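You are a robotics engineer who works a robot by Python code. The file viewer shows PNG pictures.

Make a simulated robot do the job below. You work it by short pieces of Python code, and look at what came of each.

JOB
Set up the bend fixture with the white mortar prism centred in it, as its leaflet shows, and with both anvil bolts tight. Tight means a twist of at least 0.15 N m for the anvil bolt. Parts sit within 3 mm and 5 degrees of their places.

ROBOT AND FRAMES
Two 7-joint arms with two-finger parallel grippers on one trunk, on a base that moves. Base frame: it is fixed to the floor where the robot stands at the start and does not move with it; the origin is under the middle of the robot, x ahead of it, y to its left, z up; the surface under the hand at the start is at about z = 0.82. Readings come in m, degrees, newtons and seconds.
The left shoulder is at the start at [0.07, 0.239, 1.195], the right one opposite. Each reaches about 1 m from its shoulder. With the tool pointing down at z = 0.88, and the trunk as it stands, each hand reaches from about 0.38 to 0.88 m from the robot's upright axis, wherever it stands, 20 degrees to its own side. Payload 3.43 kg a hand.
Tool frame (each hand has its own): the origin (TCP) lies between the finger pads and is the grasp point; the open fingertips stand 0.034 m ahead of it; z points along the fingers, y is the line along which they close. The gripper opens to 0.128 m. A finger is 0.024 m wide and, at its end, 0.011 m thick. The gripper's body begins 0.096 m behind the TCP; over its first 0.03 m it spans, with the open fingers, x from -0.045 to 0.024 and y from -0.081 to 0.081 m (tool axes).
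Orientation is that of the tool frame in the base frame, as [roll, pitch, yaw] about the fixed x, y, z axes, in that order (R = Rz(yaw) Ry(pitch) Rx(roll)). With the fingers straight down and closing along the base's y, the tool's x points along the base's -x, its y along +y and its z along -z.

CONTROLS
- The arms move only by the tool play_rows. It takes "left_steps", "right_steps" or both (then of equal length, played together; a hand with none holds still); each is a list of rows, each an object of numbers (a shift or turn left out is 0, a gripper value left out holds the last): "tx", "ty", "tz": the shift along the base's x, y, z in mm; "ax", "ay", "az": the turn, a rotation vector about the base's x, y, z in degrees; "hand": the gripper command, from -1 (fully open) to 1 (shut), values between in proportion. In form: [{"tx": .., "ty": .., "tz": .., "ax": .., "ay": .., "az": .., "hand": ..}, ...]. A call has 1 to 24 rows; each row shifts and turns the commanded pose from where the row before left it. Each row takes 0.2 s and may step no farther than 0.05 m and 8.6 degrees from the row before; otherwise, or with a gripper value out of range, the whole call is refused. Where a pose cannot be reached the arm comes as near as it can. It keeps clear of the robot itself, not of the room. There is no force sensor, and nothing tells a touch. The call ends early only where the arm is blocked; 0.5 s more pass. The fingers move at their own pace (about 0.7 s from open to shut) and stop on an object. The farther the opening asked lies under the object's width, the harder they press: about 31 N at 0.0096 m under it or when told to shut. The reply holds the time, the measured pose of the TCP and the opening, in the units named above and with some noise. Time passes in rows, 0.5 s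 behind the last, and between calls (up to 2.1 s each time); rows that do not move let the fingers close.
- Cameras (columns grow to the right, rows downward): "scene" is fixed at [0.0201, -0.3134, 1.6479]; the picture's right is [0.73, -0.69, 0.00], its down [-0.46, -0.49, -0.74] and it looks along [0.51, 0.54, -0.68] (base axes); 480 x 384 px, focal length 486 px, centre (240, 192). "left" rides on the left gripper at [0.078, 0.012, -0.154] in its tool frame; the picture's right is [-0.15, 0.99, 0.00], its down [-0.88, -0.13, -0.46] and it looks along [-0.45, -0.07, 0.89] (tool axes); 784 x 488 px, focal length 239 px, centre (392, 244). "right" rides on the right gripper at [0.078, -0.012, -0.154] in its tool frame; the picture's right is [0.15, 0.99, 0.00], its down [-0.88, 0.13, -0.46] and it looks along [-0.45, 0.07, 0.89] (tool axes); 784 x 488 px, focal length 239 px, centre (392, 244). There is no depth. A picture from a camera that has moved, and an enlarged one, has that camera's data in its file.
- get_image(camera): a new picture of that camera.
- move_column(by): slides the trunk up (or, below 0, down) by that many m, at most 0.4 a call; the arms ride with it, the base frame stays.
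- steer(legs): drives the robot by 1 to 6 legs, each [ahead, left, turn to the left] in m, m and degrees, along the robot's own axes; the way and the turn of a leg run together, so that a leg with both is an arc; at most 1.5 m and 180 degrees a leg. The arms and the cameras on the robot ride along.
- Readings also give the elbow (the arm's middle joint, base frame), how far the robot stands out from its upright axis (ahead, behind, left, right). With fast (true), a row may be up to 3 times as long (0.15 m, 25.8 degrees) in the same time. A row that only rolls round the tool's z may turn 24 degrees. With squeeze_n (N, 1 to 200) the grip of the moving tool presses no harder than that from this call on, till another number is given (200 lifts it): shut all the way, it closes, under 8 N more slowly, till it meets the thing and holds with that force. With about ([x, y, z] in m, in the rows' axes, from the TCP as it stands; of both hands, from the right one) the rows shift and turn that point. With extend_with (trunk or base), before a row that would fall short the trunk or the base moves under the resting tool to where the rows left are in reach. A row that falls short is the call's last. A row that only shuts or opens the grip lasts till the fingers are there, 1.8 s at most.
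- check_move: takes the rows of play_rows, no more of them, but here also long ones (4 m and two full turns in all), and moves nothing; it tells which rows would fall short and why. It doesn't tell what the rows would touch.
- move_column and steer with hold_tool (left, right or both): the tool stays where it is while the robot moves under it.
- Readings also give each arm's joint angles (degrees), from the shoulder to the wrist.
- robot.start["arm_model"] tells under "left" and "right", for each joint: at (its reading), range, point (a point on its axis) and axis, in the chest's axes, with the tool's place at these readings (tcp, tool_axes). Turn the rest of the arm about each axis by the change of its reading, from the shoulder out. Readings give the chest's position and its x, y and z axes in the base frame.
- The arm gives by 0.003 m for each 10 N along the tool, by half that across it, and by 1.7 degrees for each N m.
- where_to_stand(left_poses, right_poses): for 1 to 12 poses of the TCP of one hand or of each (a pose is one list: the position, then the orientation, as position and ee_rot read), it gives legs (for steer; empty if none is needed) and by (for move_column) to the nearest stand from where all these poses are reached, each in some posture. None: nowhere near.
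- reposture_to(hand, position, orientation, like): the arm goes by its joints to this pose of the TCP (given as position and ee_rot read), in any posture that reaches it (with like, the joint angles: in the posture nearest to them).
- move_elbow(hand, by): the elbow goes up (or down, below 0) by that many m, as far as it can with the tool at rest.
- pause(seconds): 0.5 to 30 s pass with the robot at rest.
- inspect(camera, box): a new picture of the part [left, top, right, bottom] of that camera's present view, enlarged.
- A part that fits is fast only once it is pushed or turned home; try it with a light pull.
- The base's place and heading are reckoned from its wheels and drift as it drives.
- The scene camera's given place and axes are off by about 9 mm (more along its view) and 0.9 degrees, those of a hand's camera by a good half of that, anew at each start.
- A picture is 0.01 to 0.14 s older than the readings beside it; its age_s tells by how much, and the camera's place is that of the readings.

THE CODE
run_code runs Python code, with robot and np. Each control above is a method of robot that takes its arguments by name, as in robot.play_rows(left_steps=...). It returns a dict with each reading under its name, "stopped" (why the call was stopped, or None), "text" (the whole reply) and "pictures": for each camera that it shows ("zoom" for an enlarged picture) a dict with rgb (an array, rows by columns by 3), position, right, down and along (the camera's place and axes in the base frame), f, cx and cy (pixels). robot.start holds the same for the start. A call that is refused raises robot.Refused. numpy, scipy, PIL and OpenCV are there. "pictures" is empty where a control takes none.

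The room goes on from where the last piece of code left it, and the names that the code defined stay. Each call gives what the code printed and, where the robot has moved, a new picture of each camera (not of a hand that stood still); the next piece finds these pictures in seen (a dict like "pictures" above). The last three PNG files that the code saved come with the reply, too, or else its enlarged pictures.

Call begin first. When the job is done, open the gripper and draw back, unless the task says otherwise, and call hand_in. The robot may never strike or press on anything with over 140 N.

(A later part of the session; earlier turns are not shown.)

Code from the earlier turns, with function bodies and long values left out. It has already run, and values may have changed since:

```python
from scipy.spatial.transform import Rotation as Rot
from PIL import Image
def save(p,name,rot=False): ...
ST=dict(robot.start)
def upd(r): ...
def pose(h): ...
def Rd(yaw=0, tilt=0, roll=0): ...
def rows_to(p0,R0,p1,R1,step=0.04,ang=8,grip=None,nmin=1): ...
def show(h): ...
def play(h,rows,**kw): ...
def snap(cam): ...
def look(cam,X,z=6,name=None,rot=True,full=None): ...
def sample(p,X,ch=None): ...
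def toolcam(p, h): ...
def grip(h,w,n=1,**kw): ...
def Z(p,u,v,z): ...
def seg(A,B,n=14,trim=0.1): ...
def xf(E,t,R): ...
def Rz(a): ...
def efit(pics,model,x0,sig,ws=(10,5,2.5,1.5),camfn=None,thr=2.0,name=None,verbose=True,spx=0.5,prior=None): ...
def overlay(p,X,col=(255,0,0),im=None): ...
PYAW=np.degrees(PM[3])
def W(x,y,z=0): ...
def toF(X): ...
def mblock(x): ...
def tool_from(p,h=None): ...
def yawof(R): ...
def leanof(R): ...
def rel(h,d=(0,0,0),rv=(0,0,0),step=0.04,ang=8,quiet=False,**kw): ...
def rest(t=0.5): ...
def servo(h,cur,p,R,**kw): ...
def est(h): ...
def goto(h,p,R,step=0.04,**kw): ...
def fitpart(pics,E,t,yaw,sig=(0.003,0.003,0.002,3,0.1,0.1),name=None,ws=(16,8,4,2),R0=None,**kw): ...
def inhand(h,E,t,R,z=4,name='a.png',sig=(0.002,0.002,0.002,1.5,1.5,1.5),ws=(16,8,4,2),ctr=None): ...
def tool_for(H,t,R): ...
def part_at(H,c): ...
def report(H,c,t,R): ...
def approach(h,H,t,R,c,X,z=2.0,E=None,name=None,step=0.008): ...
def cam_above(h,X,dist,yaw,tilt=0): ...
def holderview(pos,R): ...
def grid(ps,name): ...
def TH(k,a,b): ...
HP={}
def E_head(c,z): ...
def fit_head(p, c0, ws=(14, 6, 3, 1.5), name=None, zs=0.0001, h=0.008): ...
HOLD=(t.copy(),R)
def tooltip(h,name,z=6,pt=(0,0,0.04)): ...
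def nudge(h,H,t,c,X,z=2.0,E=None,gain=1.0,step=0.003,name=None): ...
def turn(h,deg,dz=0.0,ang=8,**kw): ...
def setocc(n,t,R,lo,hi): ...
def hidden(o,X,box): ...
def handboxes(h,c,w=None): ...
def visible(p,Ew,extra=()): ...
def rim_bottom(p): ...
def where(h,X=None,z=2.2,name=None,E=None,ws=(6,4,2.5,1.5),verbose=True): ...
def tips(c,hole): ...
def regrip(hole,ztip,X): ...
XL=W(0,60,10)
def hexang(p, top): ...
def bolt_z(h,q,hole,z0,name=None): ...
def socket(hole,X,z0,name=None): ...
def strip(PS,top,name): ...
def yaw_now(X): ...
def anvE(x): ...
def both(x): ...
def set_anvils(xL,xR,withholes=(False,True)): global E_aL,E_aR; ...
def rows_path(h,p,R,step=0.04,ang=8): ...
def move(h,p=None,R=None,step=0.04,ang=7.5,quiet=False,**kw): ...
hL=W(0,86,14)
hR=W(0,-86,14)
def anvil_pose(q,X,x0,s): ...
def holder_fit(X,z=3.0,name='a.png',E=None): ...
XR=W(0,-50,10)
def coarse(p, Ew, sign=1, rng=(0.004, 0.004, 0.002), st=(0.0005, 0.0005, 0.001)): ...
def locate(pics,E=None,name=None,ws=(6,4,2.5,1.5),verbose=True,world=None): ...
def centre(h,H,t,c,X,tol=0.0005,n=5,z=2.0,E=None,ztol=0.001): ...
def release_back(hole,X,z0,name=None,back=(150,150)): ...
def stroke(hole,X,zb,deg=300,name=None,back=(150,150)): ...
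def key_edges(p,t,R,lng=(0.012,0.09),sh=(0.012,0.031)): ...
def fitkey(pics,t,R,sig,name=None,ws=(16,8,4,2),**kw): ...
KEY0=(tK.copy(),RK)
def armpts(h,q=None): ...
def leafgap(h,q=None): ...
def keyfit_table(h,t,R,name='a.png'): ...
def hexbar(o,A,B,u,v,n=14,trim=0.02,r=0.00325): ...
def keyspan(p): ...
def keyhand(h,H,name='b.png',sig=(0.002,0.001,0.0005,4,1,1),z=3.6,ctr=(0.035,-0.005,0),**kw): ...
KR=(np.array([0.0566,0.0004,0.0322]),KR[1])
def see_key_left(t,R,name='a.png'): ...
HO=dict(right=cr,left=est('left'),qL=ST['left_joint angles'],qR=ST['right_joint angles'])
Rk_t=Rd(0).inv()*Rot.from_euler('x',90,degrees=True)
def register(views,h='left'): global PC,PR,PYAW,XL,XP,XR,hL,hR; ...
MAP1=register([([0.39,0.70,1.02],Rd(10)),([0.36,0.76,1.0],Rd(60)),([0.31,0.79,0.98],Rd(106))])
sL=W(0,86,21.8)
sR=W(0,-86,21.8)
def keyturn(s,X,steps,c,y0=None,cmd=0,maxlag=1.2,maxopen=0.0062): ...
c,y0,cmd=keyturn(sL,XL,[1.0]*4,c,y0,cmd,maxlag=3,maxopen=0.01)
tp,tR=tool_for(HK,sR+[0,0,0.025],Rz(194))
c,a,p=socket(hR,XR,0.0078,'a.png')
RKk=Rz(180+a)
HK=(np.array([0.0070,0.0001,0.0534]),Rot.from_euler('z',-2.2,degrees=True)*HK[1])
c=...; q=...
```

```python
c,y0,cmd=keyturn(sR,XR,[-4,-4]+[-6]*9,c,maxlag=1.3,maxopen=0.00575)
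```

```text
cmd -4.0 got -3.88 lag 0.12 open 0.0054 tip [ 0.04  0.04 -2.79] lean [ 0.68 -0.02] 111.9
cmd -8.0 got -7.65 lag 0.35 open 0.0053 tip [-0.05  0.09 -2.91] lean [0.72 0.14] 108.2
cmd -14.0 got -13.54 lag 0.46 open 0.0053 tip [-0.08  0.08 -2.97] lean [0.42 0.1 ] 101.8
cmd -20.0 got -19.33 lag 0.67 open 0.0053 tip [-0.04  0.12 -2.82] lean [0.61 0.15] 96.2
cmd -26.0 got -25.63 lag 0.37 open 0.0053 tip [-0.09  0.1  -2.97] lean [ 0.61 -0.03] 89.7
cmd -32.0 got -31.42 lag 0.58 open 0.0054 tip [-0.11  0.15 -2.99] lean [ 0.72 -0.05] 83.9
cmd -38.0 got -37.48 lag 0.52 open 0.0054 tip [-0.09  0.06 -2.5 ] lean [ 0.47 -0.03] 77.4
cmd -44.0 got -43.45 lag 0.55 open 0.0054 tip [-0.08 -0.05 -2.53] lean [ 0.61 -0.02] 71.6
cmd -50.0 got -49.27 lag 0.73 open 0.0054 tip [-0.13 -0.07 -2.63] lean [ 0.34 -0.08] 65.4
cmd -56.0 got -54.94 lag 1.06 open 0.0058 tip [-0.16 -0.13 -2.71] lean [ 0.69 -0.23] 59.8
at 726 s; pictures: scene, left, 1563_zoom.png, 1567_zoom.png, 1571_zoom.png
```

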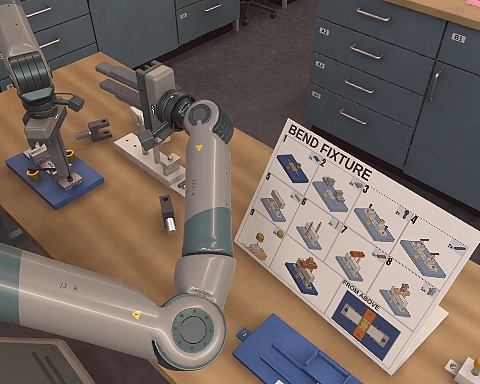

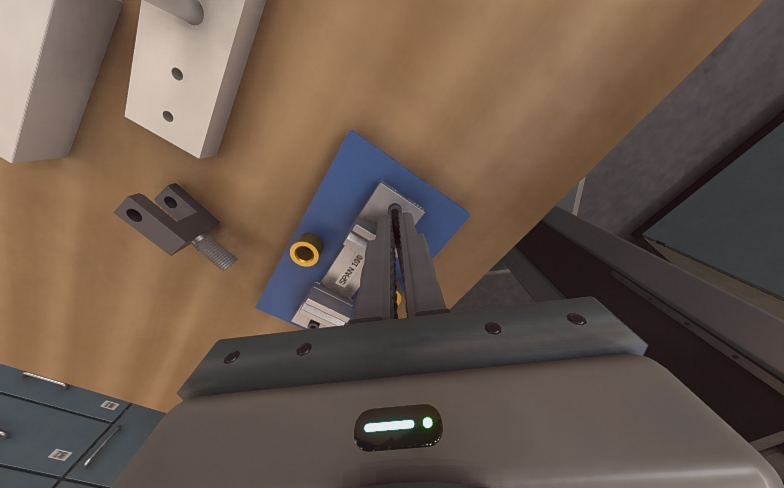

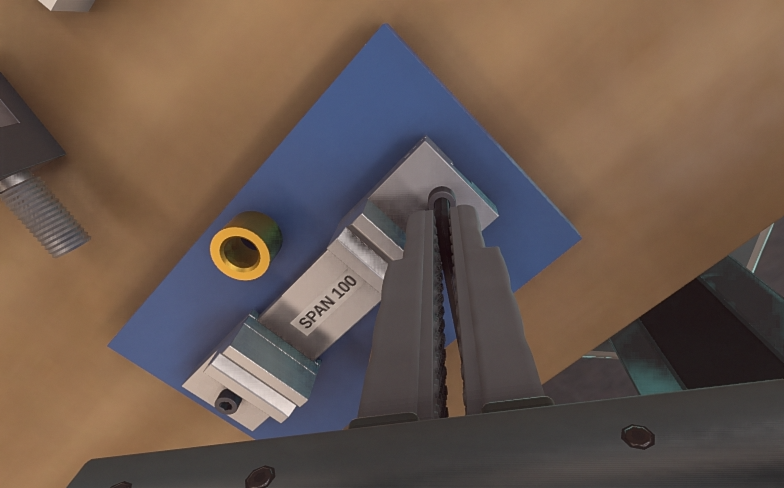

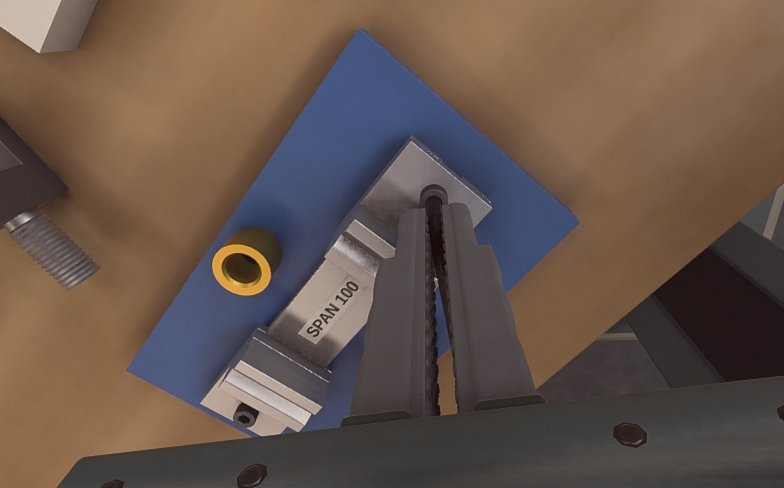

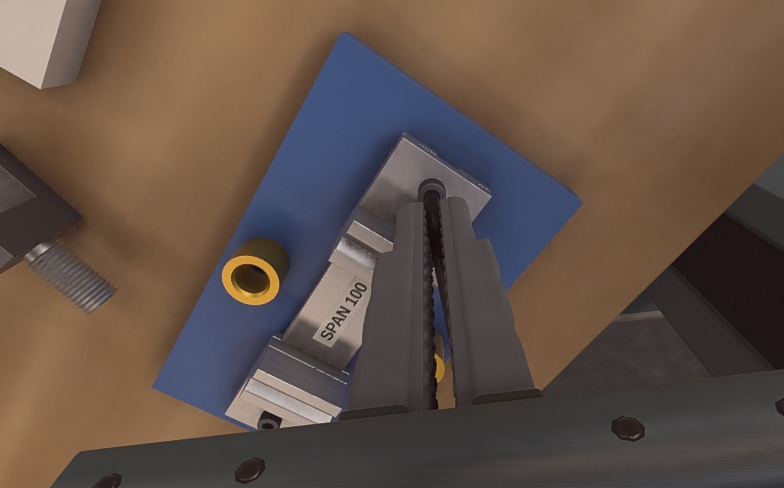

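```python
c,y0,cmd=keyturn(sR,XR,[1.0]*4,c,y0,cmd,maxlag=3,maxopen=0.01)
rel('left',[0,0,0.010],step=0.002,quiet=True); rel('left',[0,0,0.02],step=0.01); rest()
c,a,p=socket(hR,XR,0.0078,'a.png'); print(hexang(p,sR))
tooltip('left','c.png',pt=HK[0])
```

```text
cmd -55.0 got -54.66 lag 0.34 open 0.0057 tip [-0.1  -0.16 -2.54] lean [ 0.6  -0.36] 60.2
cmd -54.0 got -54.01 lag -0.01 open 0.0054 tip [-0.02 -0.07 -2.42] lean [ 0.63 -0.33] 60.8
cmd -53.0 got -53.14 lag -0.14 open 0.0054 tip [-0.04 -0.13 -2.5 ] lean [ 0.57 -0.29] 61.6
cmd -52.0 got -52.22 lag -0.22 open 0.0054 tip [-0.07 -0.08 -2.56] lean [ 0.45 -0.29] 62.4
left [0.317  0.622  0.9396] [-180.0, -0.5, -40.6] open 0.0055 J [108.3, 24.0, -114.0, 130.0, -87.8, 66.7, 61.0] t 733.3
  yaw 139.27 hex 25.3 tips [-6.05  4.92 52.71] lean [ 0.35 -0.4 ] J7 61.0 open 0.0055
27.0
at 734 s; pictures: scene, left, a.png, c.png
```

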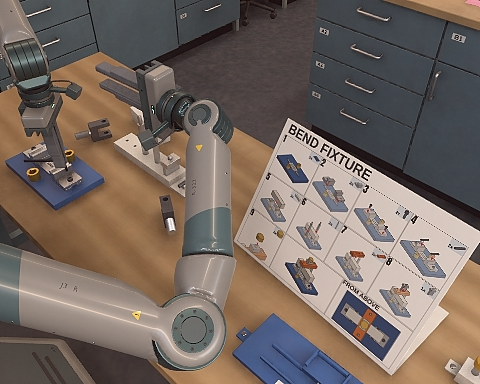

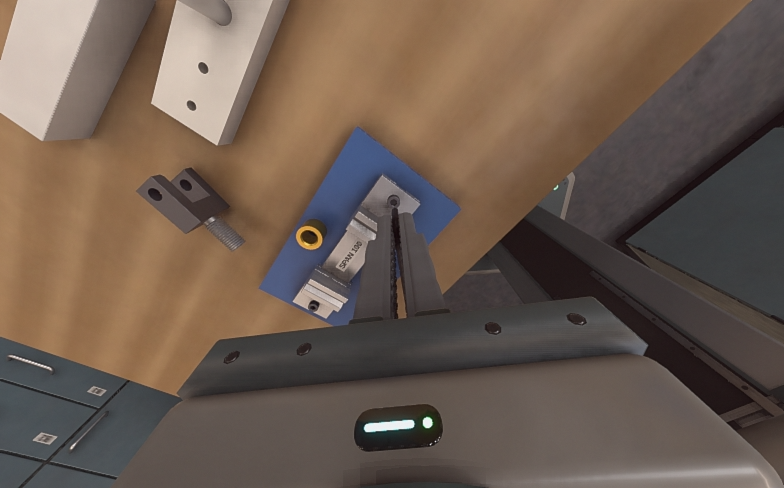

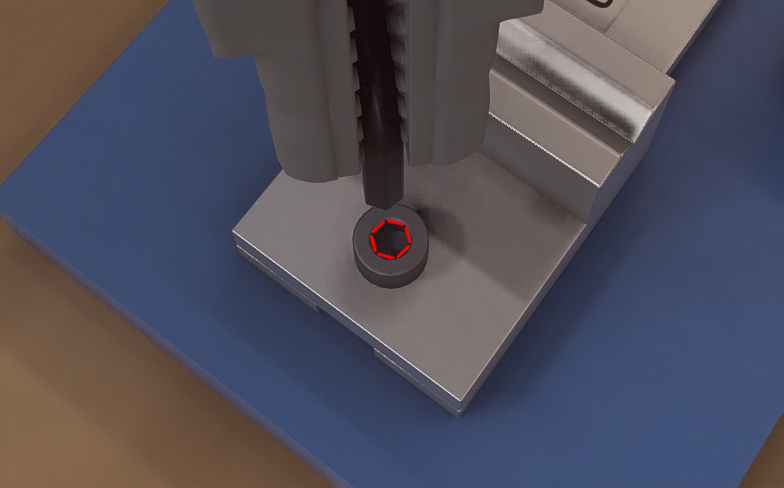

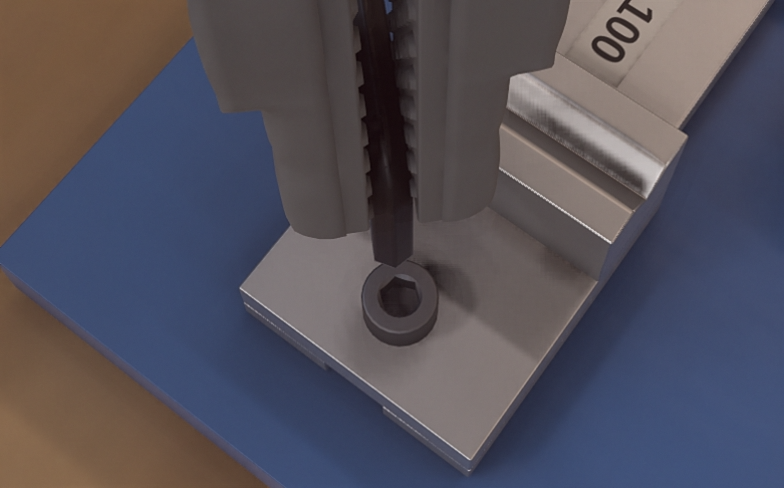

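```python
rel('left',[0,0,0.10],quiet=True); move('left',[0.34,0.68,1.15],Rd(10)); goto('left',HO['left'][0],HO['left'][1])
rel('right',[0.04,0.07,-0.03],step=0.02); rest(); print(ST['right_elbow'])
cl=est('left'); tw,Rw=part_at((np.array([0.0074,0,0.0212]),Rot.from_euler('z',-2.4,degrees=True)*Rot.from_euler('y',-0.7,degrees=True)*Rk_t),cl)
def see_key_right(tw,Rw,name='a.png',lng=(0.028,0.09)):
    f=snap('right'); p=look('right',tw+Rw.apply([0.04,-0.01,0]),3.2,full=f); cr=tool_from(p)
    d=coarse(p,xf(key_edges(p,tw,Rw,lng=lng,sh=(0.019,0.031)),tw,Rw),rng=(0.005,0.0001,0.005),st=(0.0004,0.0004,0.0004))
    t,R=fitkey([p],tw+d,Rw,(0.002,0.001,0.002,0.05,2,0.05),name=name,ws=(6,4,2),lng=lng,sh=(0.019,0.031))
    H=(cr[1].inv().apply(t-cr[0]),cr[1].inv()*R); print('  key in right tool',H[0]*1000,np.round((H[1]*KR[1].inv()).as_rotvec(degrees=True),2)); return t,R,cr,H
t,R,cr,H=see_key_right(tw,Rw)
```

```text
left [0.3417 0.68   1.1508] [-180.0, -0.4, -170.3] open 0.0055 J [112.5, 35.7, -84.5, 120.7, -64.5, 96.2, -83.3] t 739.1
left [0.3867 0.5984 1.1618] [-179.7, -0.4, -169.6] open 0.0055 J [112.3, 23.9, -85.4, 107.8, -66.2, 96.0, -83.9] t 742.0
right [0.4502 0.5198 1.1396] [89.8, 0.4, -170.1] open 0.025 J [54.9, 36.9, -45.0, 103.4, -44.2, 54.2, -148.6] t 743.6
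[0.2654, 0.0699, 1.0066]
  efit n 59 good 58 of 64
  key [0.3777 0.5973 1.1392] turn [ 0.   -0.19 -0.  ] sd [0.12 0.89 0.16] [0.05 0.14 0.05]
  key in right tool [57.1082  0.949  86.1322] [ 0.49  3.   -0.45]
at 744 s; pictures: scene, right, left, a.png
```

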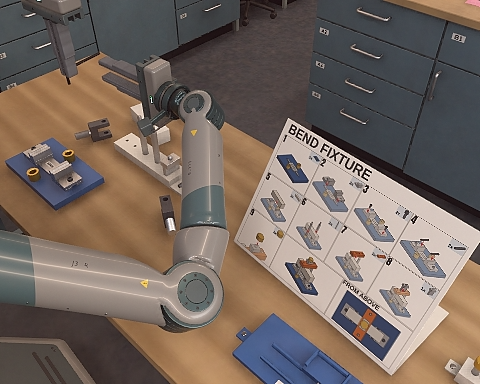

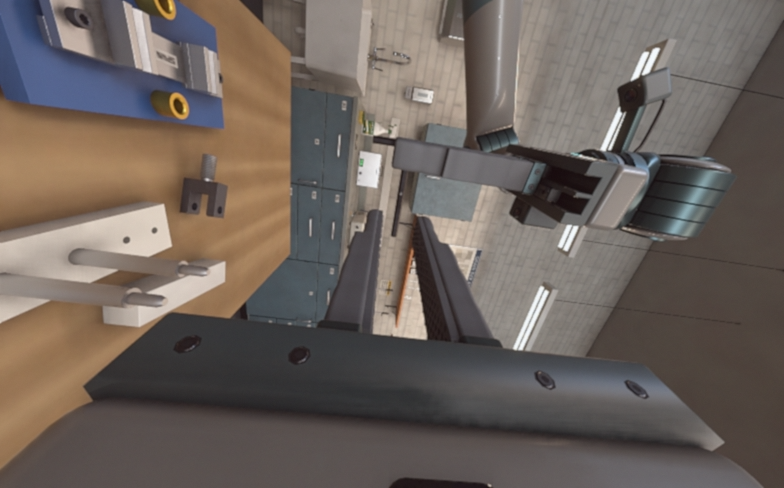

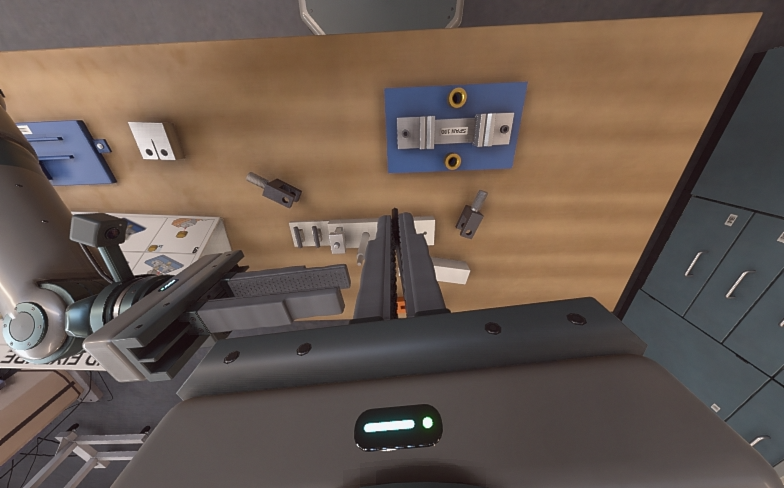

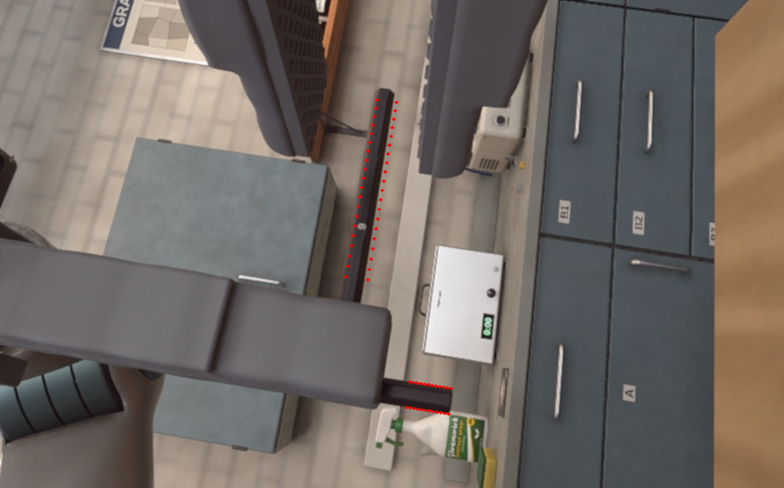

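```python
def see_key_right(tw,Rw,name='a.png',lng=(0.028,0.09)):
    f=snap('right'); p=look('right',tw+Rw.apply([0.04,-0.01,0]),3.2,full=f); cr=tool_from(p)
    Pl=np.array([[x,y,0] for x in np.linspace(*lng,25) for y in(-0.0025,-0.001,0.001,0.0025)]+[[x,-y,0] for y in np.linspace(0.019,0.031,12) for x in(-0.0025,-0.001,0.001,0.0025)])
    G=[Rw.apply([a,b,0]) for a in np.arange(-0.005,0.0051,0.0003) for b in np.arange(-0.005,0.0051,0.0003)]
    sc=[sample(p,tw+g+Rw.apply(Pl),(.33,.33,.33)).mean() for g in G]; d=G[int(np.argmin(sc))]
    t,R=fitkey([p],tw+d,Rw,(0.0005,0.0005,0.0005,0.05,1,0.05),name=name,ws=(2.5,2),lng=lng,sh=(0.019,0.031))
    H=(cr[1].inv().apply(t-cr[0]),cr[1].inv()*R); print('  key in right tool',H[0]*1000,np.round((H[1]*KR[1].inv()).as_rotvec(degrees=True),2)); return t,R,cr,H
t,R,cr,H=see_key_right(tw,Rw)
KRt=(np.array([0.0566,0.0,0.031]),KR[1])
tp,tR=tool_for(KRt,t,R); servo('right',cr,tp-tR.apply([0,0,0.015]),tR,step=0.012); rest()
t,R,cr,H=see_key_right(t,R)
tp,tR=tool_for(KRt,t,R); rel('right',tp-cr[0],step=0.005); rest()
t,R,cr,H=see_key_right(t,R)
for k in range(3):
    dy=(H[0]+H[1].apply([0.056,0,0]))[1]
    if abs(dy)<0.0005: break
    rel('right',cr[1].apply([0,dy*0.9,0]),quiet=True); rest(); t,R,cr,H=see_key_right(t,R)
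tooltip('left','b.png',z=3,pt=(-0.04,0,0.02))
```

```text
efit n 62 good 55 of 64
  key [0.3777 0.5974 1.1401] turn [ 0.   -0.29 -0.  ] sd [0.09 0.48 0.15] [0.05 0.13 0.05]
  key in right tool [57.148   1.9253 86.29  ] [ 0.51  3.   -0.55]
right [0.4436 0.5635 1.1423] [90.3, 0.7, -167.1] open 0.025 J [57.7, 32.4, -48.3, 102.2, -45.7, 53.5, -147.8] t 745.4
  efit n 64 good 63 of 64
  key [0.3781 0.5973 1.1408] turn [ 0.   -0.02 -0.  ] sd [0.09 0.47 0.11] [0.05 0.11 0.05]
  key in right tool [55.6504 -0.8146 46.8073] [ 0.1   0.02 -0.28]
right [0.4427 0.5791 1.1434] [90.3, 0.7, -167.1] open 0.025 J [58.1, 30.9, -49.2, 102.2, -47.0, 52.2, -147.0] t 747.2
  efit n 64 good 59 of 64
  key [0.3777 0.5969 1.1396] turn [-0.  -0.1 -0. ] sd [0.09 0.46 0.12] [0.05 0.11 0.05]
  key in right tool [58.1481 -1.0849 30.5374] [-0.02 -0.07 -0.32]
  efit n 62 good 43 of 64
  key [0.377  0.5967 1.1387] turn [ 0.    0.16 -0.  ] sd [0.09 0.47 0.15] [0.05 0.14 0.05]
  key in right tool [57.3948 -1.5353 28.8236] [-0.07 -0.07 -0.24]
  efit n 64 good 57 of 64
  key [0.3777 0.5965 1.1392] turn [ 0.  -0.1 -0. ] sd [0.09 0.46 0.12] [0.05 0.11 0.05]
  key in right tool [57.6442  1.2758 30.4042] [-0.02 -0.05 -0.29]
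  efit n 64 good 57 of 64
  key [0.3769 0.596  1.1404] turn [ 0.    0.12 -0.  ] sd [0.09 0.46 0.12] [0.05 0.11 0.05]
  key in right tool [57.3983  0.0968 30.5485] [-0.15 -0.06 -0.25]
at 751 s; pictures: scene, right, a.png, b.png
```

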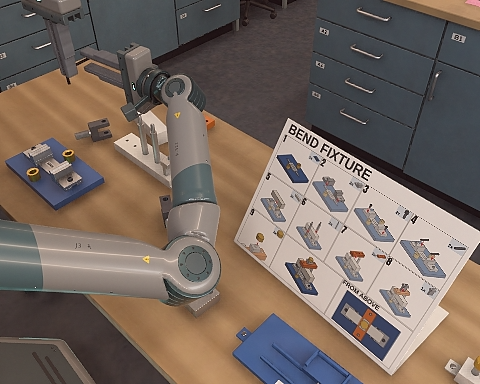

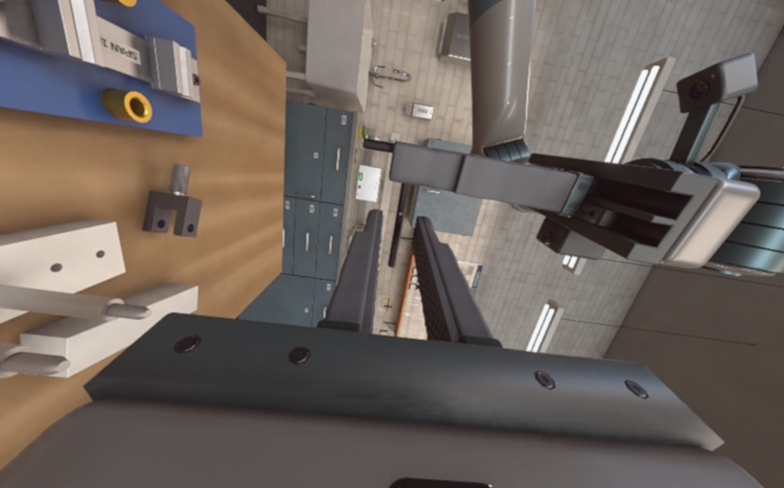

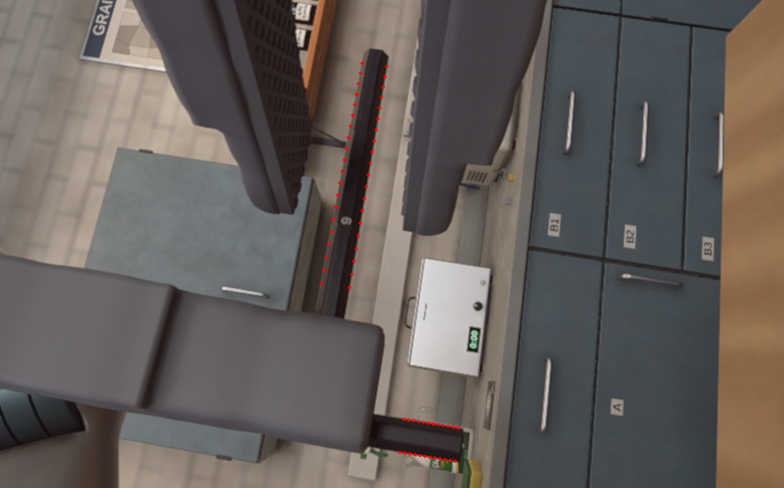

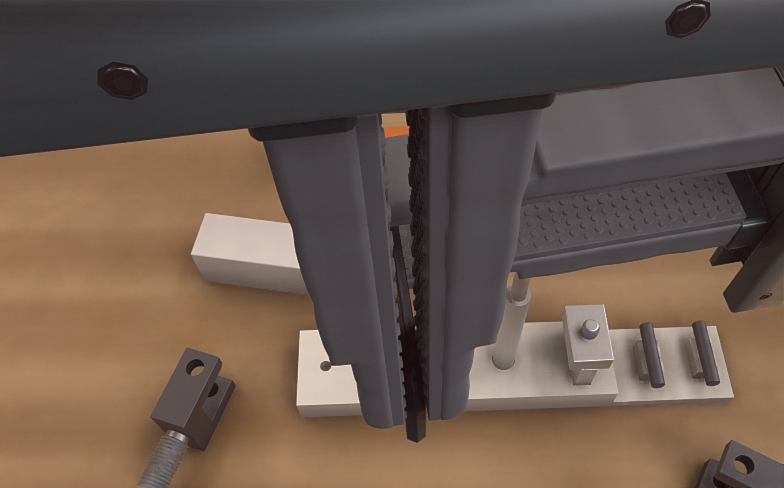

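```python
rel('right',cr[1].apply([0,0,0.0015]),quiet=True); grip('right',0.012,2); print(grip('right',0.0,6,squeeze_n=15))
tooltip('left','b.png',z=3,pt=(-0.04,0,0.02))
if 0.005<ST['right_opening']<0.008:
    grip('left',0.030,4); rel('left',[0,0,0.06],step=0.012); rest()
    KR2=keyhand('right',(np.array([0.057,0,0.029]),KR[1]),name='a.png',lng=(0.012,0.044),sig=(0.002,0.001,0.001,4,1,1)); print(ST['right_opening'])
    tooltip('left','c.png',z=4,pt=(-0.03,0,0.08))
```

```text
0.0062
left [0.3846 0.5976 1.2216] [-179.7, -0.5, -169.5] open 0.0302 J [116.2, 22.6, -82.2, 102.3, -61.7, 101.0, -85.7] t 756.9
  efit n 64 good 63 of 64
  key [0.0581 0.0001 0.0272] turn [-2.96 -0.92 -0.28] sd [0.09 0.12 0.78] [2.37 0.96 0.19]
0.0062
at 757 s; pictures: scene, right, left, b.png, a.png, c.png
```

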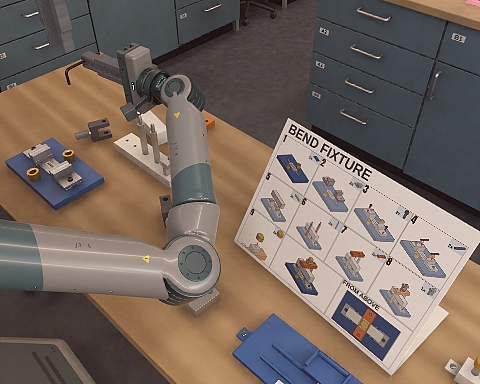

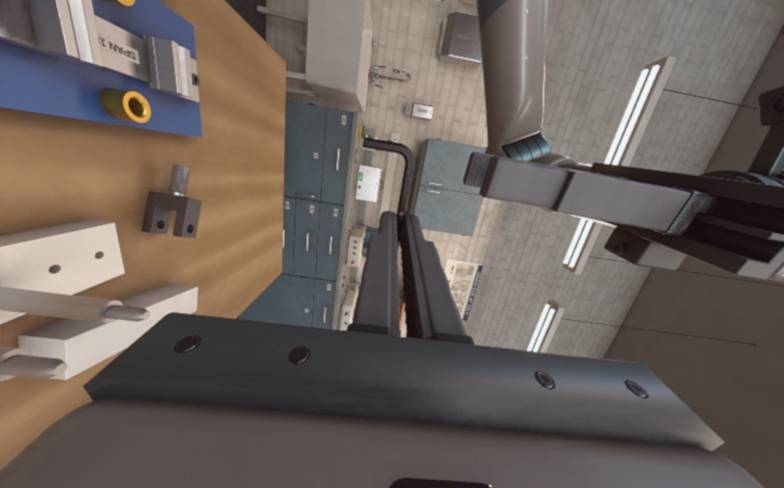

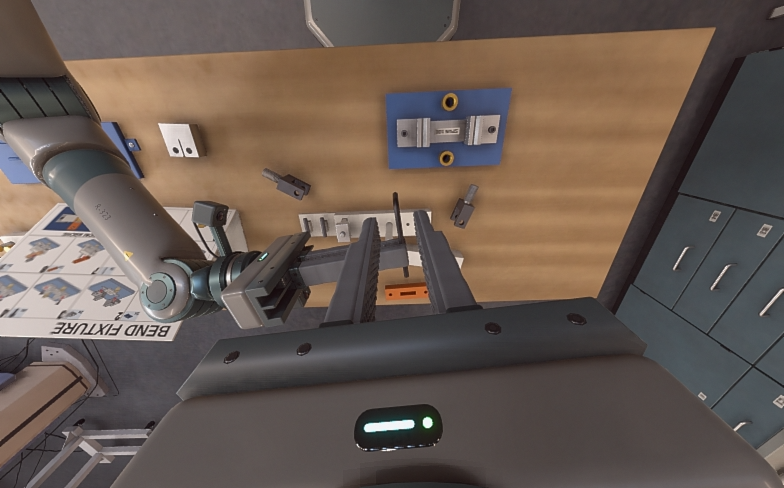

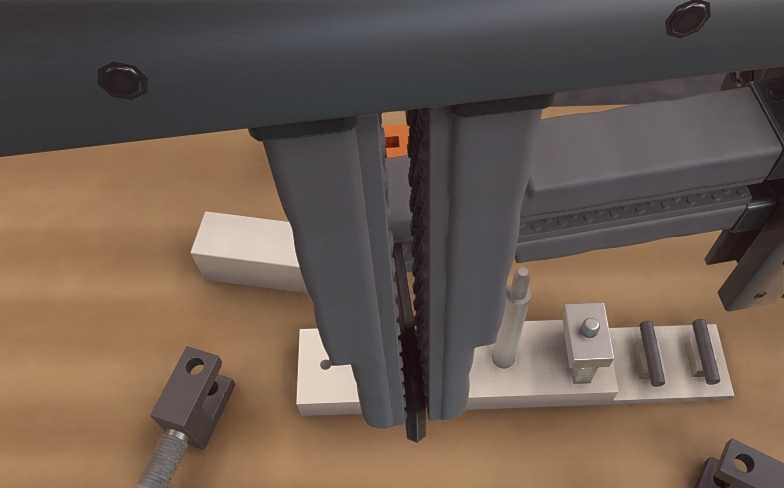

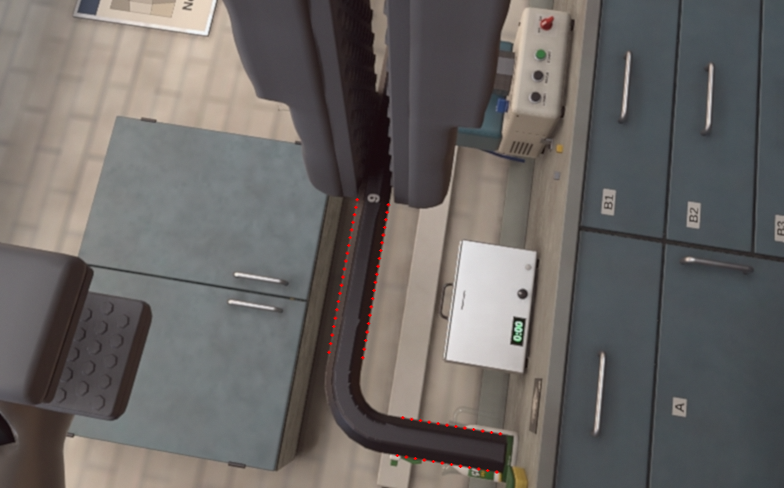

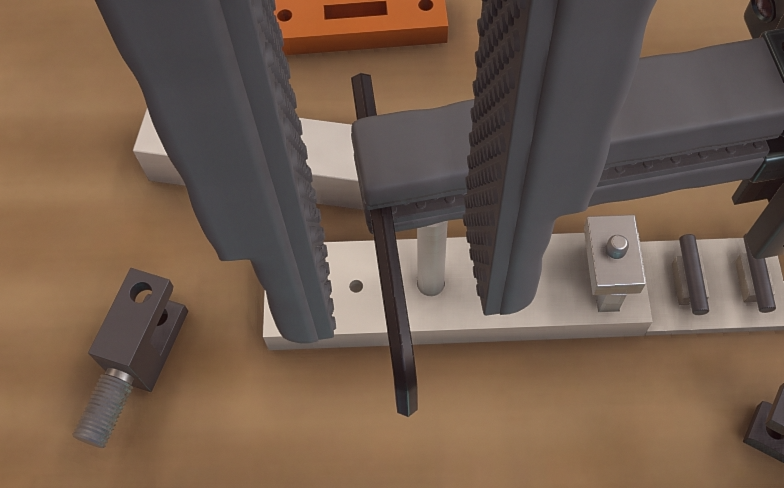

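```python
KR=(np.array([0.0578,0.0001,0.029]),KR[1])
move('left',[0.40,0.78,1.22],Rd(15)); move('left',[0.40,0.92,1.14],Rd(20))
p0,R0=pose('right'); tp=np.array([0.43,0.46,1.12]); tR=Rd(-16); rv=(tR*R0.inv()).as_rotvec()
for k in range(1,4):
    r=play('right',rows_to(*pose('right'),p0+(tp-p0)*k/3,Rot.from_rotvec(rv*k/3)*R0,0.02,5)); print(ST['right_elbow'],leafgap('right'))
if ST['right_elbow'][2]<1.25: upd(robot.move_elbow(hand='right',by=1.29-ST['right_elbow'][2]))
show('right'); print(ST['right_elbow'])
r=upd(robot.steer(legs=[[0.095,0,0]])); print(r['robot x, y, heading'],r['stopped'],leafgap('right'))
tk0=MAP1(KEY0[0]); tk0[2]=0.8225
tp,tR=tool_for(KR,tk0,Rz(-16.3))
move('right',[0.64,0.455,1.10],tR,step=0.03); move('right',[tp[0],tp[1],0.98],tR,step=0.03); print(ST['right_elbow'],leafgap('right'))
goto('right',[tp[0],tp[1],0.8545+0.012],tR,step=0.02); print(ST['right_elbow'],leafgap('right'),est('right')[0])
```

```text
left [0.4015 0.781  1.2214] [-179.9, 0.3, -165.4] open 0.0302 J [121.5, 44.3, -90.8, 106.9, -62.2, 103.1, -100.0] t 759.6
left [0.4016 0.9223 1.1379] [179.9, 0.0, -160.0] open 0.0302 J [116.5, 61.8, -95.3, 110.4, -72.0, 102.5, -110.4] t 761.4
[0.3034, 0.0564, 1.14] 0.278
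[0.3202, 0.0782, 1.2423] 0.344
[0.3339, 0.1365, 1.3111] 0.317
right [0.4278 0.4591 1.1199] [180.0, 0.1, 164.0] open 0.0062 J [107.5, 28.3, -87.4, 106.2, -72.4, 95.9, -84.3] t 768.6
[0.3339, 0.1365, 1.3111]
[-0.0214, 0.5437, 0.6] None 0.269
right [0.6392 0.4533 1.1009] [-180.0, -0.1, 164.0] open 0.0062 J [103.4, 23.1, -88.8, 83.8, -78.4, 97.6, -102.0] t 771.7
right [0.7194 0.4563 0.9813] [179.9, 0.2, 164.1] open 0.0062 J [94.1, 16.7, -93.5, 66.2, -85.8, 89.1, -114.2] t 773.3
[0.4744, 0.2217, 1.2239] 0.183
right [0.7205 0.4563 0.866 ] [179.8, -0.1, 163.7] open 0.0062 J [85.5, 15.9, -96.1, 63.9, -90.7, 81.2, -114.9] t 777.1
[0.4707, 0.2241, 1.1591] 0.136 [0.7204 0.4563 0.8672]
at 777 s; pictures: scene, right, left
```

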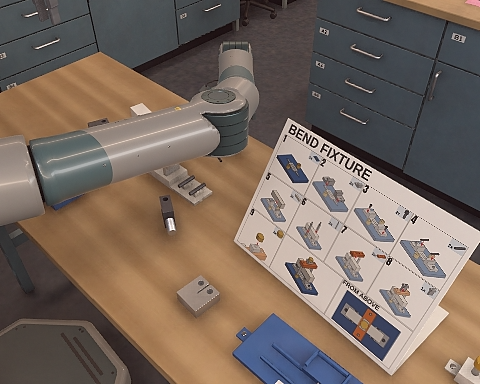

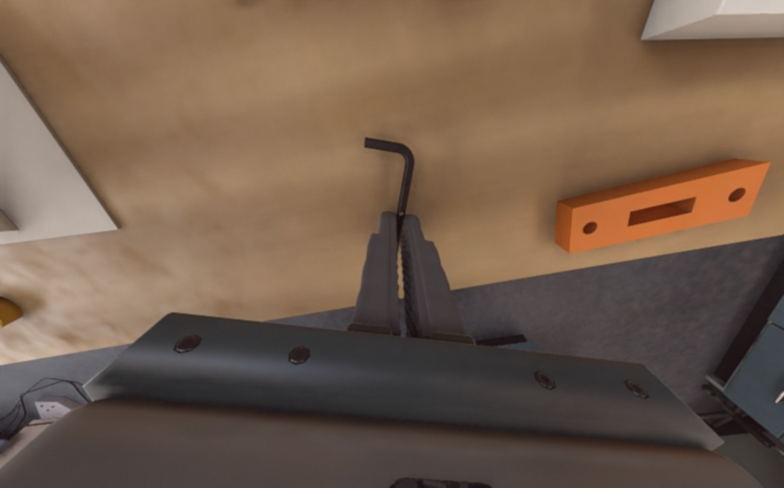

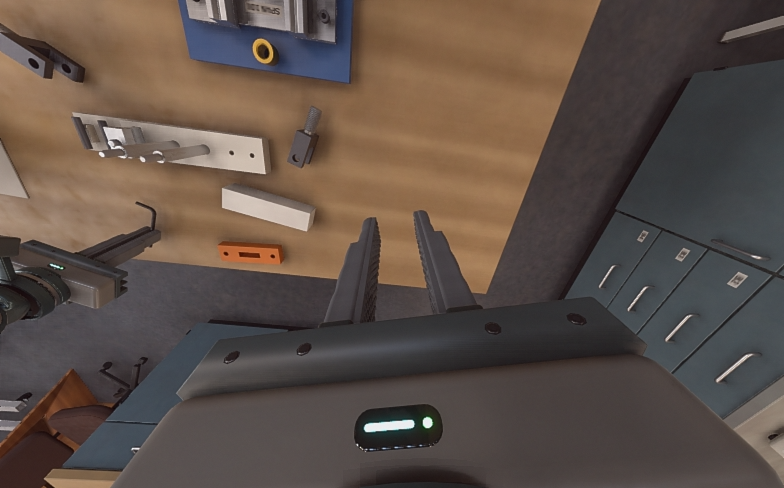

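```python
rel('right',[0,0,0.8548-est('right')[0][2]],step=0.003); rest()
grip('right',0.011,3); grip('right',0.022,2); rel('right',[0,0,0.03],step=0.008); rest()
t,R,c,p=keyfit_table('right',tk0,Rz(-16.3),name='a.png')
move('right',[0.72,0.45,1.02],Rd(-16)); grip('right',0.128,2,squeeze_n=200); move('right',[0.70,0.42,1.10],Rd(-60,10)); rest()
C1=look('right',[0.753,0.052,0.83],6,'b.png'); C1f=snap('right'); save(C1f,'c.png',True); print(leafgap('right'))
```

```text
right [0.7207 0.4557 0.8552] [179.8, -0.1, 163.7] open 0.0062 J [84.6, 15.8, -96.4, 63.5, -91.2, 80.3, -115.1] t 778.5
right [0.7202 0.4557 0.8844] [179.9, 0.0, 163.7] open 0.0217 J [86.8, 16.3, -95.6, 64.9, -90.0, 82.6, -114.4] t 781.8
  efit n 69 good 64 of 69
  part [0.6651 0.4722 0.8225] ypr [-16.22   0.    -0.  ] sd [0.06 0.06 0.1 ] [0.07 0.02 0.02]
right [0.7207 0.4486 1.0209] [179.9, 0.1, 164.2] open 0.0217 J [96.5, 17.1, -91.6, 65.3, -84.6, 92.7, -115.5] t 783.7
right [0.7004 0.4204 1.101 ] [179.5, 10.2, 119.8] open 0.1281 J [105.0, 19.6, -94.6, 74.0, -86.2, 98.0, -65.9] t 786.9
0.199
at 787 s; pictures: scene, right, a.png, b.png, c.png
```

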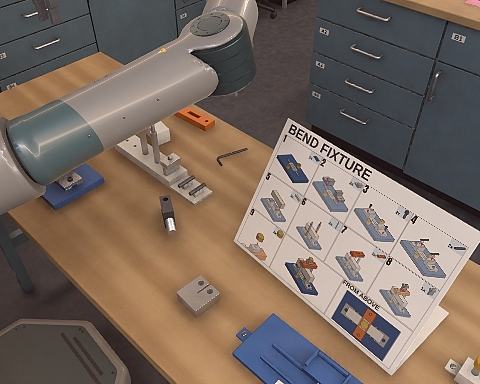

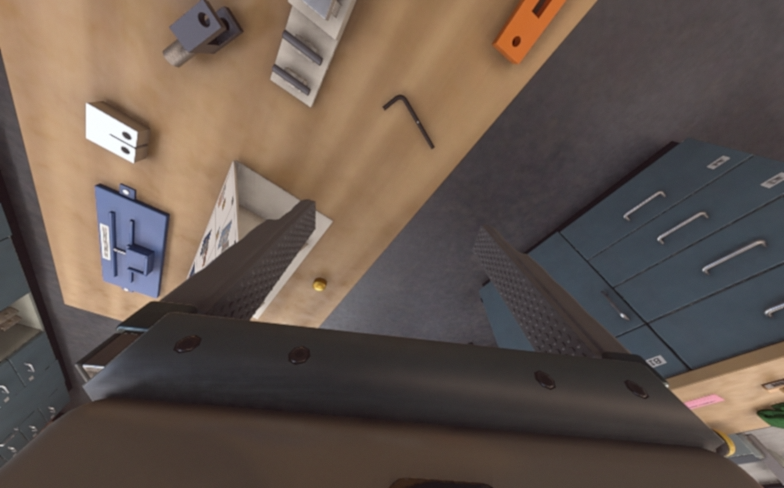

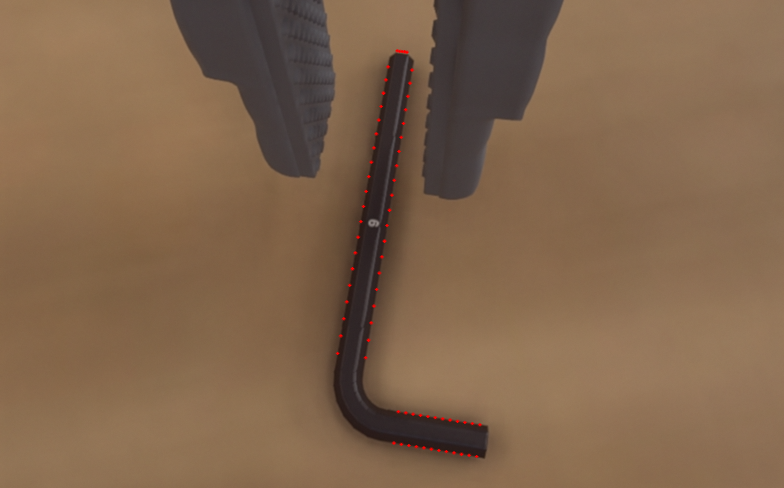

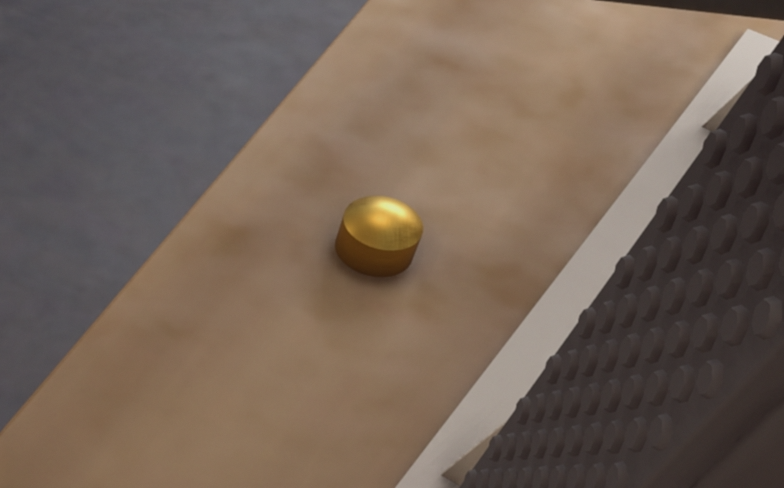

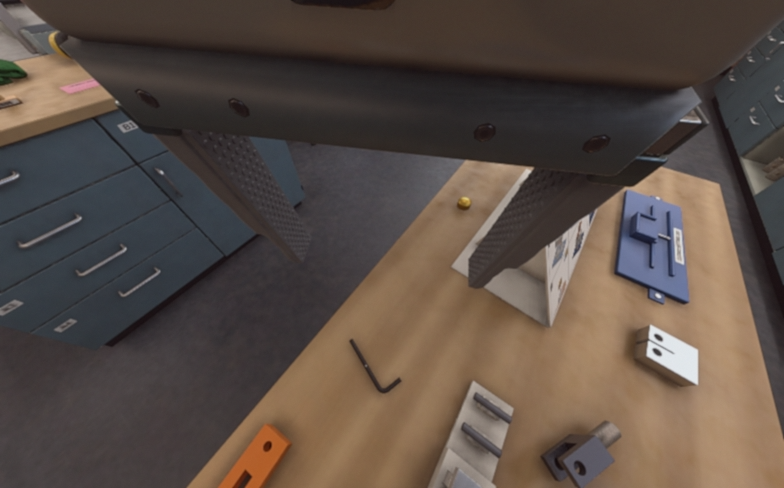

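```python
move('right',[0.52,0.42,1.15],Rd(0)); move('right',[0.43,0.15,1.20],Rd(0)); print(leafgap('right'))
r=upd(robot.steer(legs=[[-0.085,0,0]])); print(r['robot x, y, heading'],r['stopped'])
grip('left',0.072)
MAP2=register([([0.39,0.74,1.02],Rd(10)),([0.35,0.76,1.0],Rd(60)),([0.33,0.72,0.99],Rd(94))])
MAP=lambda X:MAP2(MAP1(X))
tH=MAP(HOLD[0]); RH=Rz(PYAW); print(tH,RH.inv().apply(HP['r1N']-HOLD[0]),RH.inv().apply(HP['r1F']-HOLD[0]),RH.inv().apply(HP['r2N']-HOLD[0]),RH.inv().apply(HP['pin']-HOLD[0]),RH.inv().apply(HP['p1top']-HOLD[0]),RH.inv().apply(HP['p2top']-HOLD[0]))
r1=tH+RH.apply([0,-0.238,0.002])
move('left',[0.42,0.52,1.03],Rd(PYAW+90)); move('left',r1+[0,0,0.18],Rd(PYAW+90)); goto('left',r1+[0,0,0.034+0.04],Rd(PYAW+90),step=0.025)
RV1=look('left',r1+RH.apply([0,-0.02,0]),4,'a.png'); print(leafgap('left'))
```

```text
right [0.5194 0.4169 1.1479] [-179.9, 0.4, -180.0] open 0.1281 J [106.9, 33.3, -82.9, 107.8, -71.8, 100.8, -102.6] t 789.8
right [0.4283 0.1526 1.2001] [-180.0, -0.2, 179.9] open 0.1281 J [120.3, 67.9, -86.5, 115.4, -64.6, 112.8, -126.4] t 792.4
0.257
[-0.1052, 0.5408, 0.6] None
  efit n 360 good 356 of 360
  part [0.3169 0.7043 0.8395] ypr [4.28 0.03 0.04] sd [0.03 0.03 0.11] [0.03 0.05 0.07]
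  efit n 347 good 342 of 357
  part [0.317  0.7036 0.839 ] ypr [4.26 0.05 0.01] sd [0.03 0.03 0.11] [0.03 0.05 0.07]
  efit n 335 good 332 of 354
  part [0.3178 0.7039 0.8389] ypr [ 4.35  0.03 -0.05] sd [0.03 0.04 0.13] [0.03 0.06 0.07]
plate [0.317  0.7036 0.8392 4.2969] spread [0.0002 0.0004 0.0003 0.0417] was [0.3179 0.7033 0.8395] 4.178027149445797
[0.5191 0.6734 0.8427] [-0.0268 -0.2369  0.0043] [ 0.0223 -0.2387  0.0009] [-0.0273 -0.2759  0.0051] [-0.0016 -0.1838  0.0513] [-0.0014 -0.0796  0.1214] [-0.0016 -0.1286  0.1211]
left [0.4196 0.5208 1.0295] [179.7, -0.1, -85.9] open 0.0724 J [105.7, 13.2, -98.1, 103.7, -76.1, 82.2, 1.9] t 805.0
left [0.5373 0.4345 1.0254] [179.6, -0.1, -85.9] open 0.0724 J [101.5, -2.2, -97.8, 68.4, -76.2, 86.6, -17.1] t 806.4
left [0.537  0.4356 0.9194] [179.8, 0.2, -86.0] open 0.0724 J [93.8, -2.7, -103.1, 69.1, -81.7, 79.0, -16.0] t 810.1
0.207
at 810 s; pictures: scene, right, left, a.png
```

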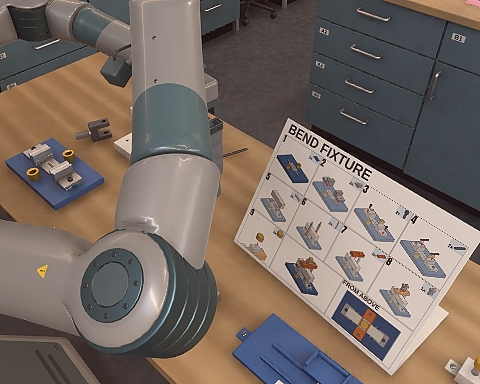

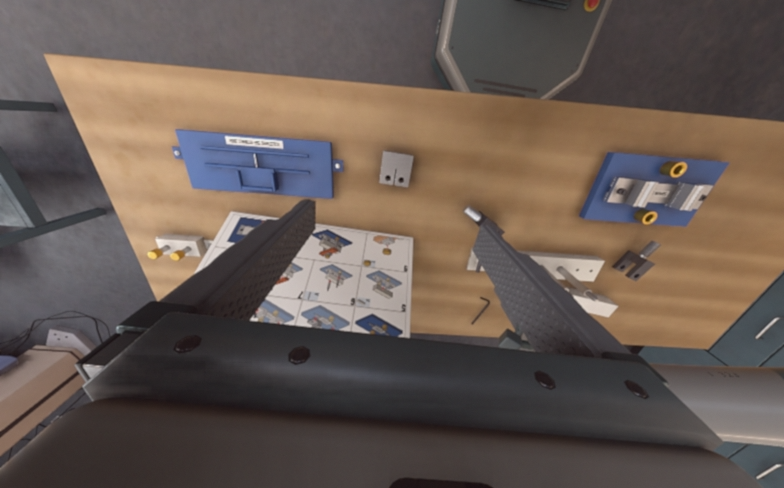

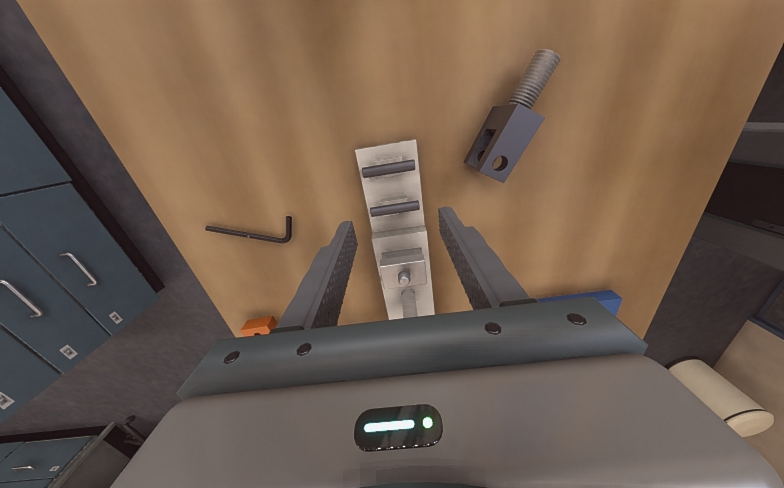

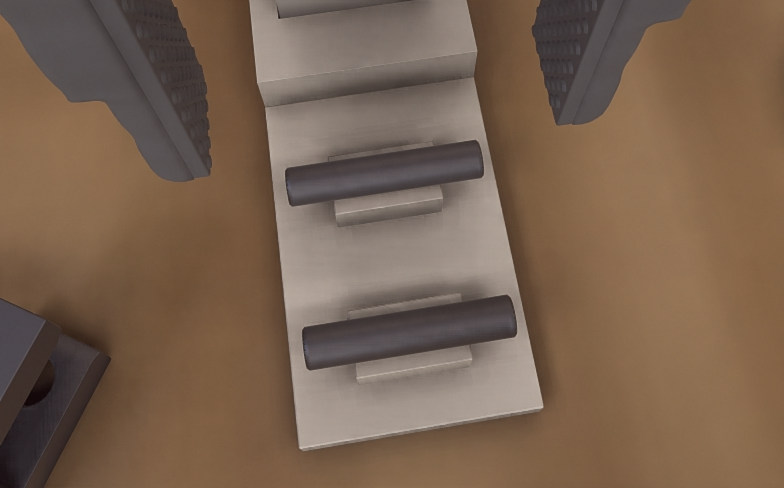

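```python
move('left',r1+[0.06,-0.02,0.034+0.075],Rd(PYAW+150),quiet=True); rest(); RV2=look('left',r1+RH.apply([0,-0.02,0]),4)
def deckE(x):
    y0,y1,z=x; return np.vstack([seg((0.03,y0,z),(0.03,y1,z),20),seg((-0.03,y0,z),(-0.03,y1,z),20),seg((-0.03,y0,z),(0.03,y0,z),20),seg((-0.03,y1,z),(0.03,y1,z),14),seg((-0.03,y1,0),(0.03,y1,0),14),seg((0.03,y1,0),(0.03,y1+0.015,0),6),seg((-0.03,y1,0),(-0.03,y1+0.015,0),6)])
print([RH.inv().apply(Z(RV1,u,v,z)-tH) for u,v,z in((299,449,0.828),(542,407,0.828),(265,107,0.828),(258,83,0.8435),(477,50,0.8435))])
def rollerE(p,t,R,L=0.05,r=0.005,n=20):
    o=R.inv().apply(np.array(p['position'])-t); d=np.array([0,o[1],o[2]]); D=np.linalg.norm(d); d/=D; s=np.cross([1,0,0],d); a=np.arccos(r/D)
    E=[seg(r*(np.cos(a)*d+k*np.sin(a)*s)-[L/2,0,0],r*(np.cos(a)*d+k*np.sin(a)*s)+[L/2,0,0],n,0.06) for k in(1,-1)]
    for k in(1,-1):
        sg=1 if k*o[0]<L/2 else -1
        th=np.radians(np.linspace(-45,45,8)); P=np.array([k*L/2,0,0])+(r-0.0003)*(sg*np.cos(th)[:,None]*d+np.sin(th)[:,None]*s); Tn=-sg*np.sin(th)[:,None]*d+np.cos(th)[:,None]*s
        E.append(np.hstack([P,Tn]))
    return np.vstack(E)
Image.fromarray(np.vstack([overlay(p,np.vstack([xf(deckE((-0.3,-0.21,-0.016)),tH,RH),xf(rollerE(p,r1,RH),r1,RH)])[:,:3]) for p in(RV1,RV2)])).save('a.png')
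```

```text
[array([-0.0293, -0.2986, -0.0147]), array([ 0.03  , -0.2985, -0.0147]), array([-0.0291, -0.209 , -0.0147]), array([-0.0289, -0.2087,  0.0008]), array([ 0.0307, -0.2084,  0.0008])]
at 813 s; pictures: scene, left, a.png
```

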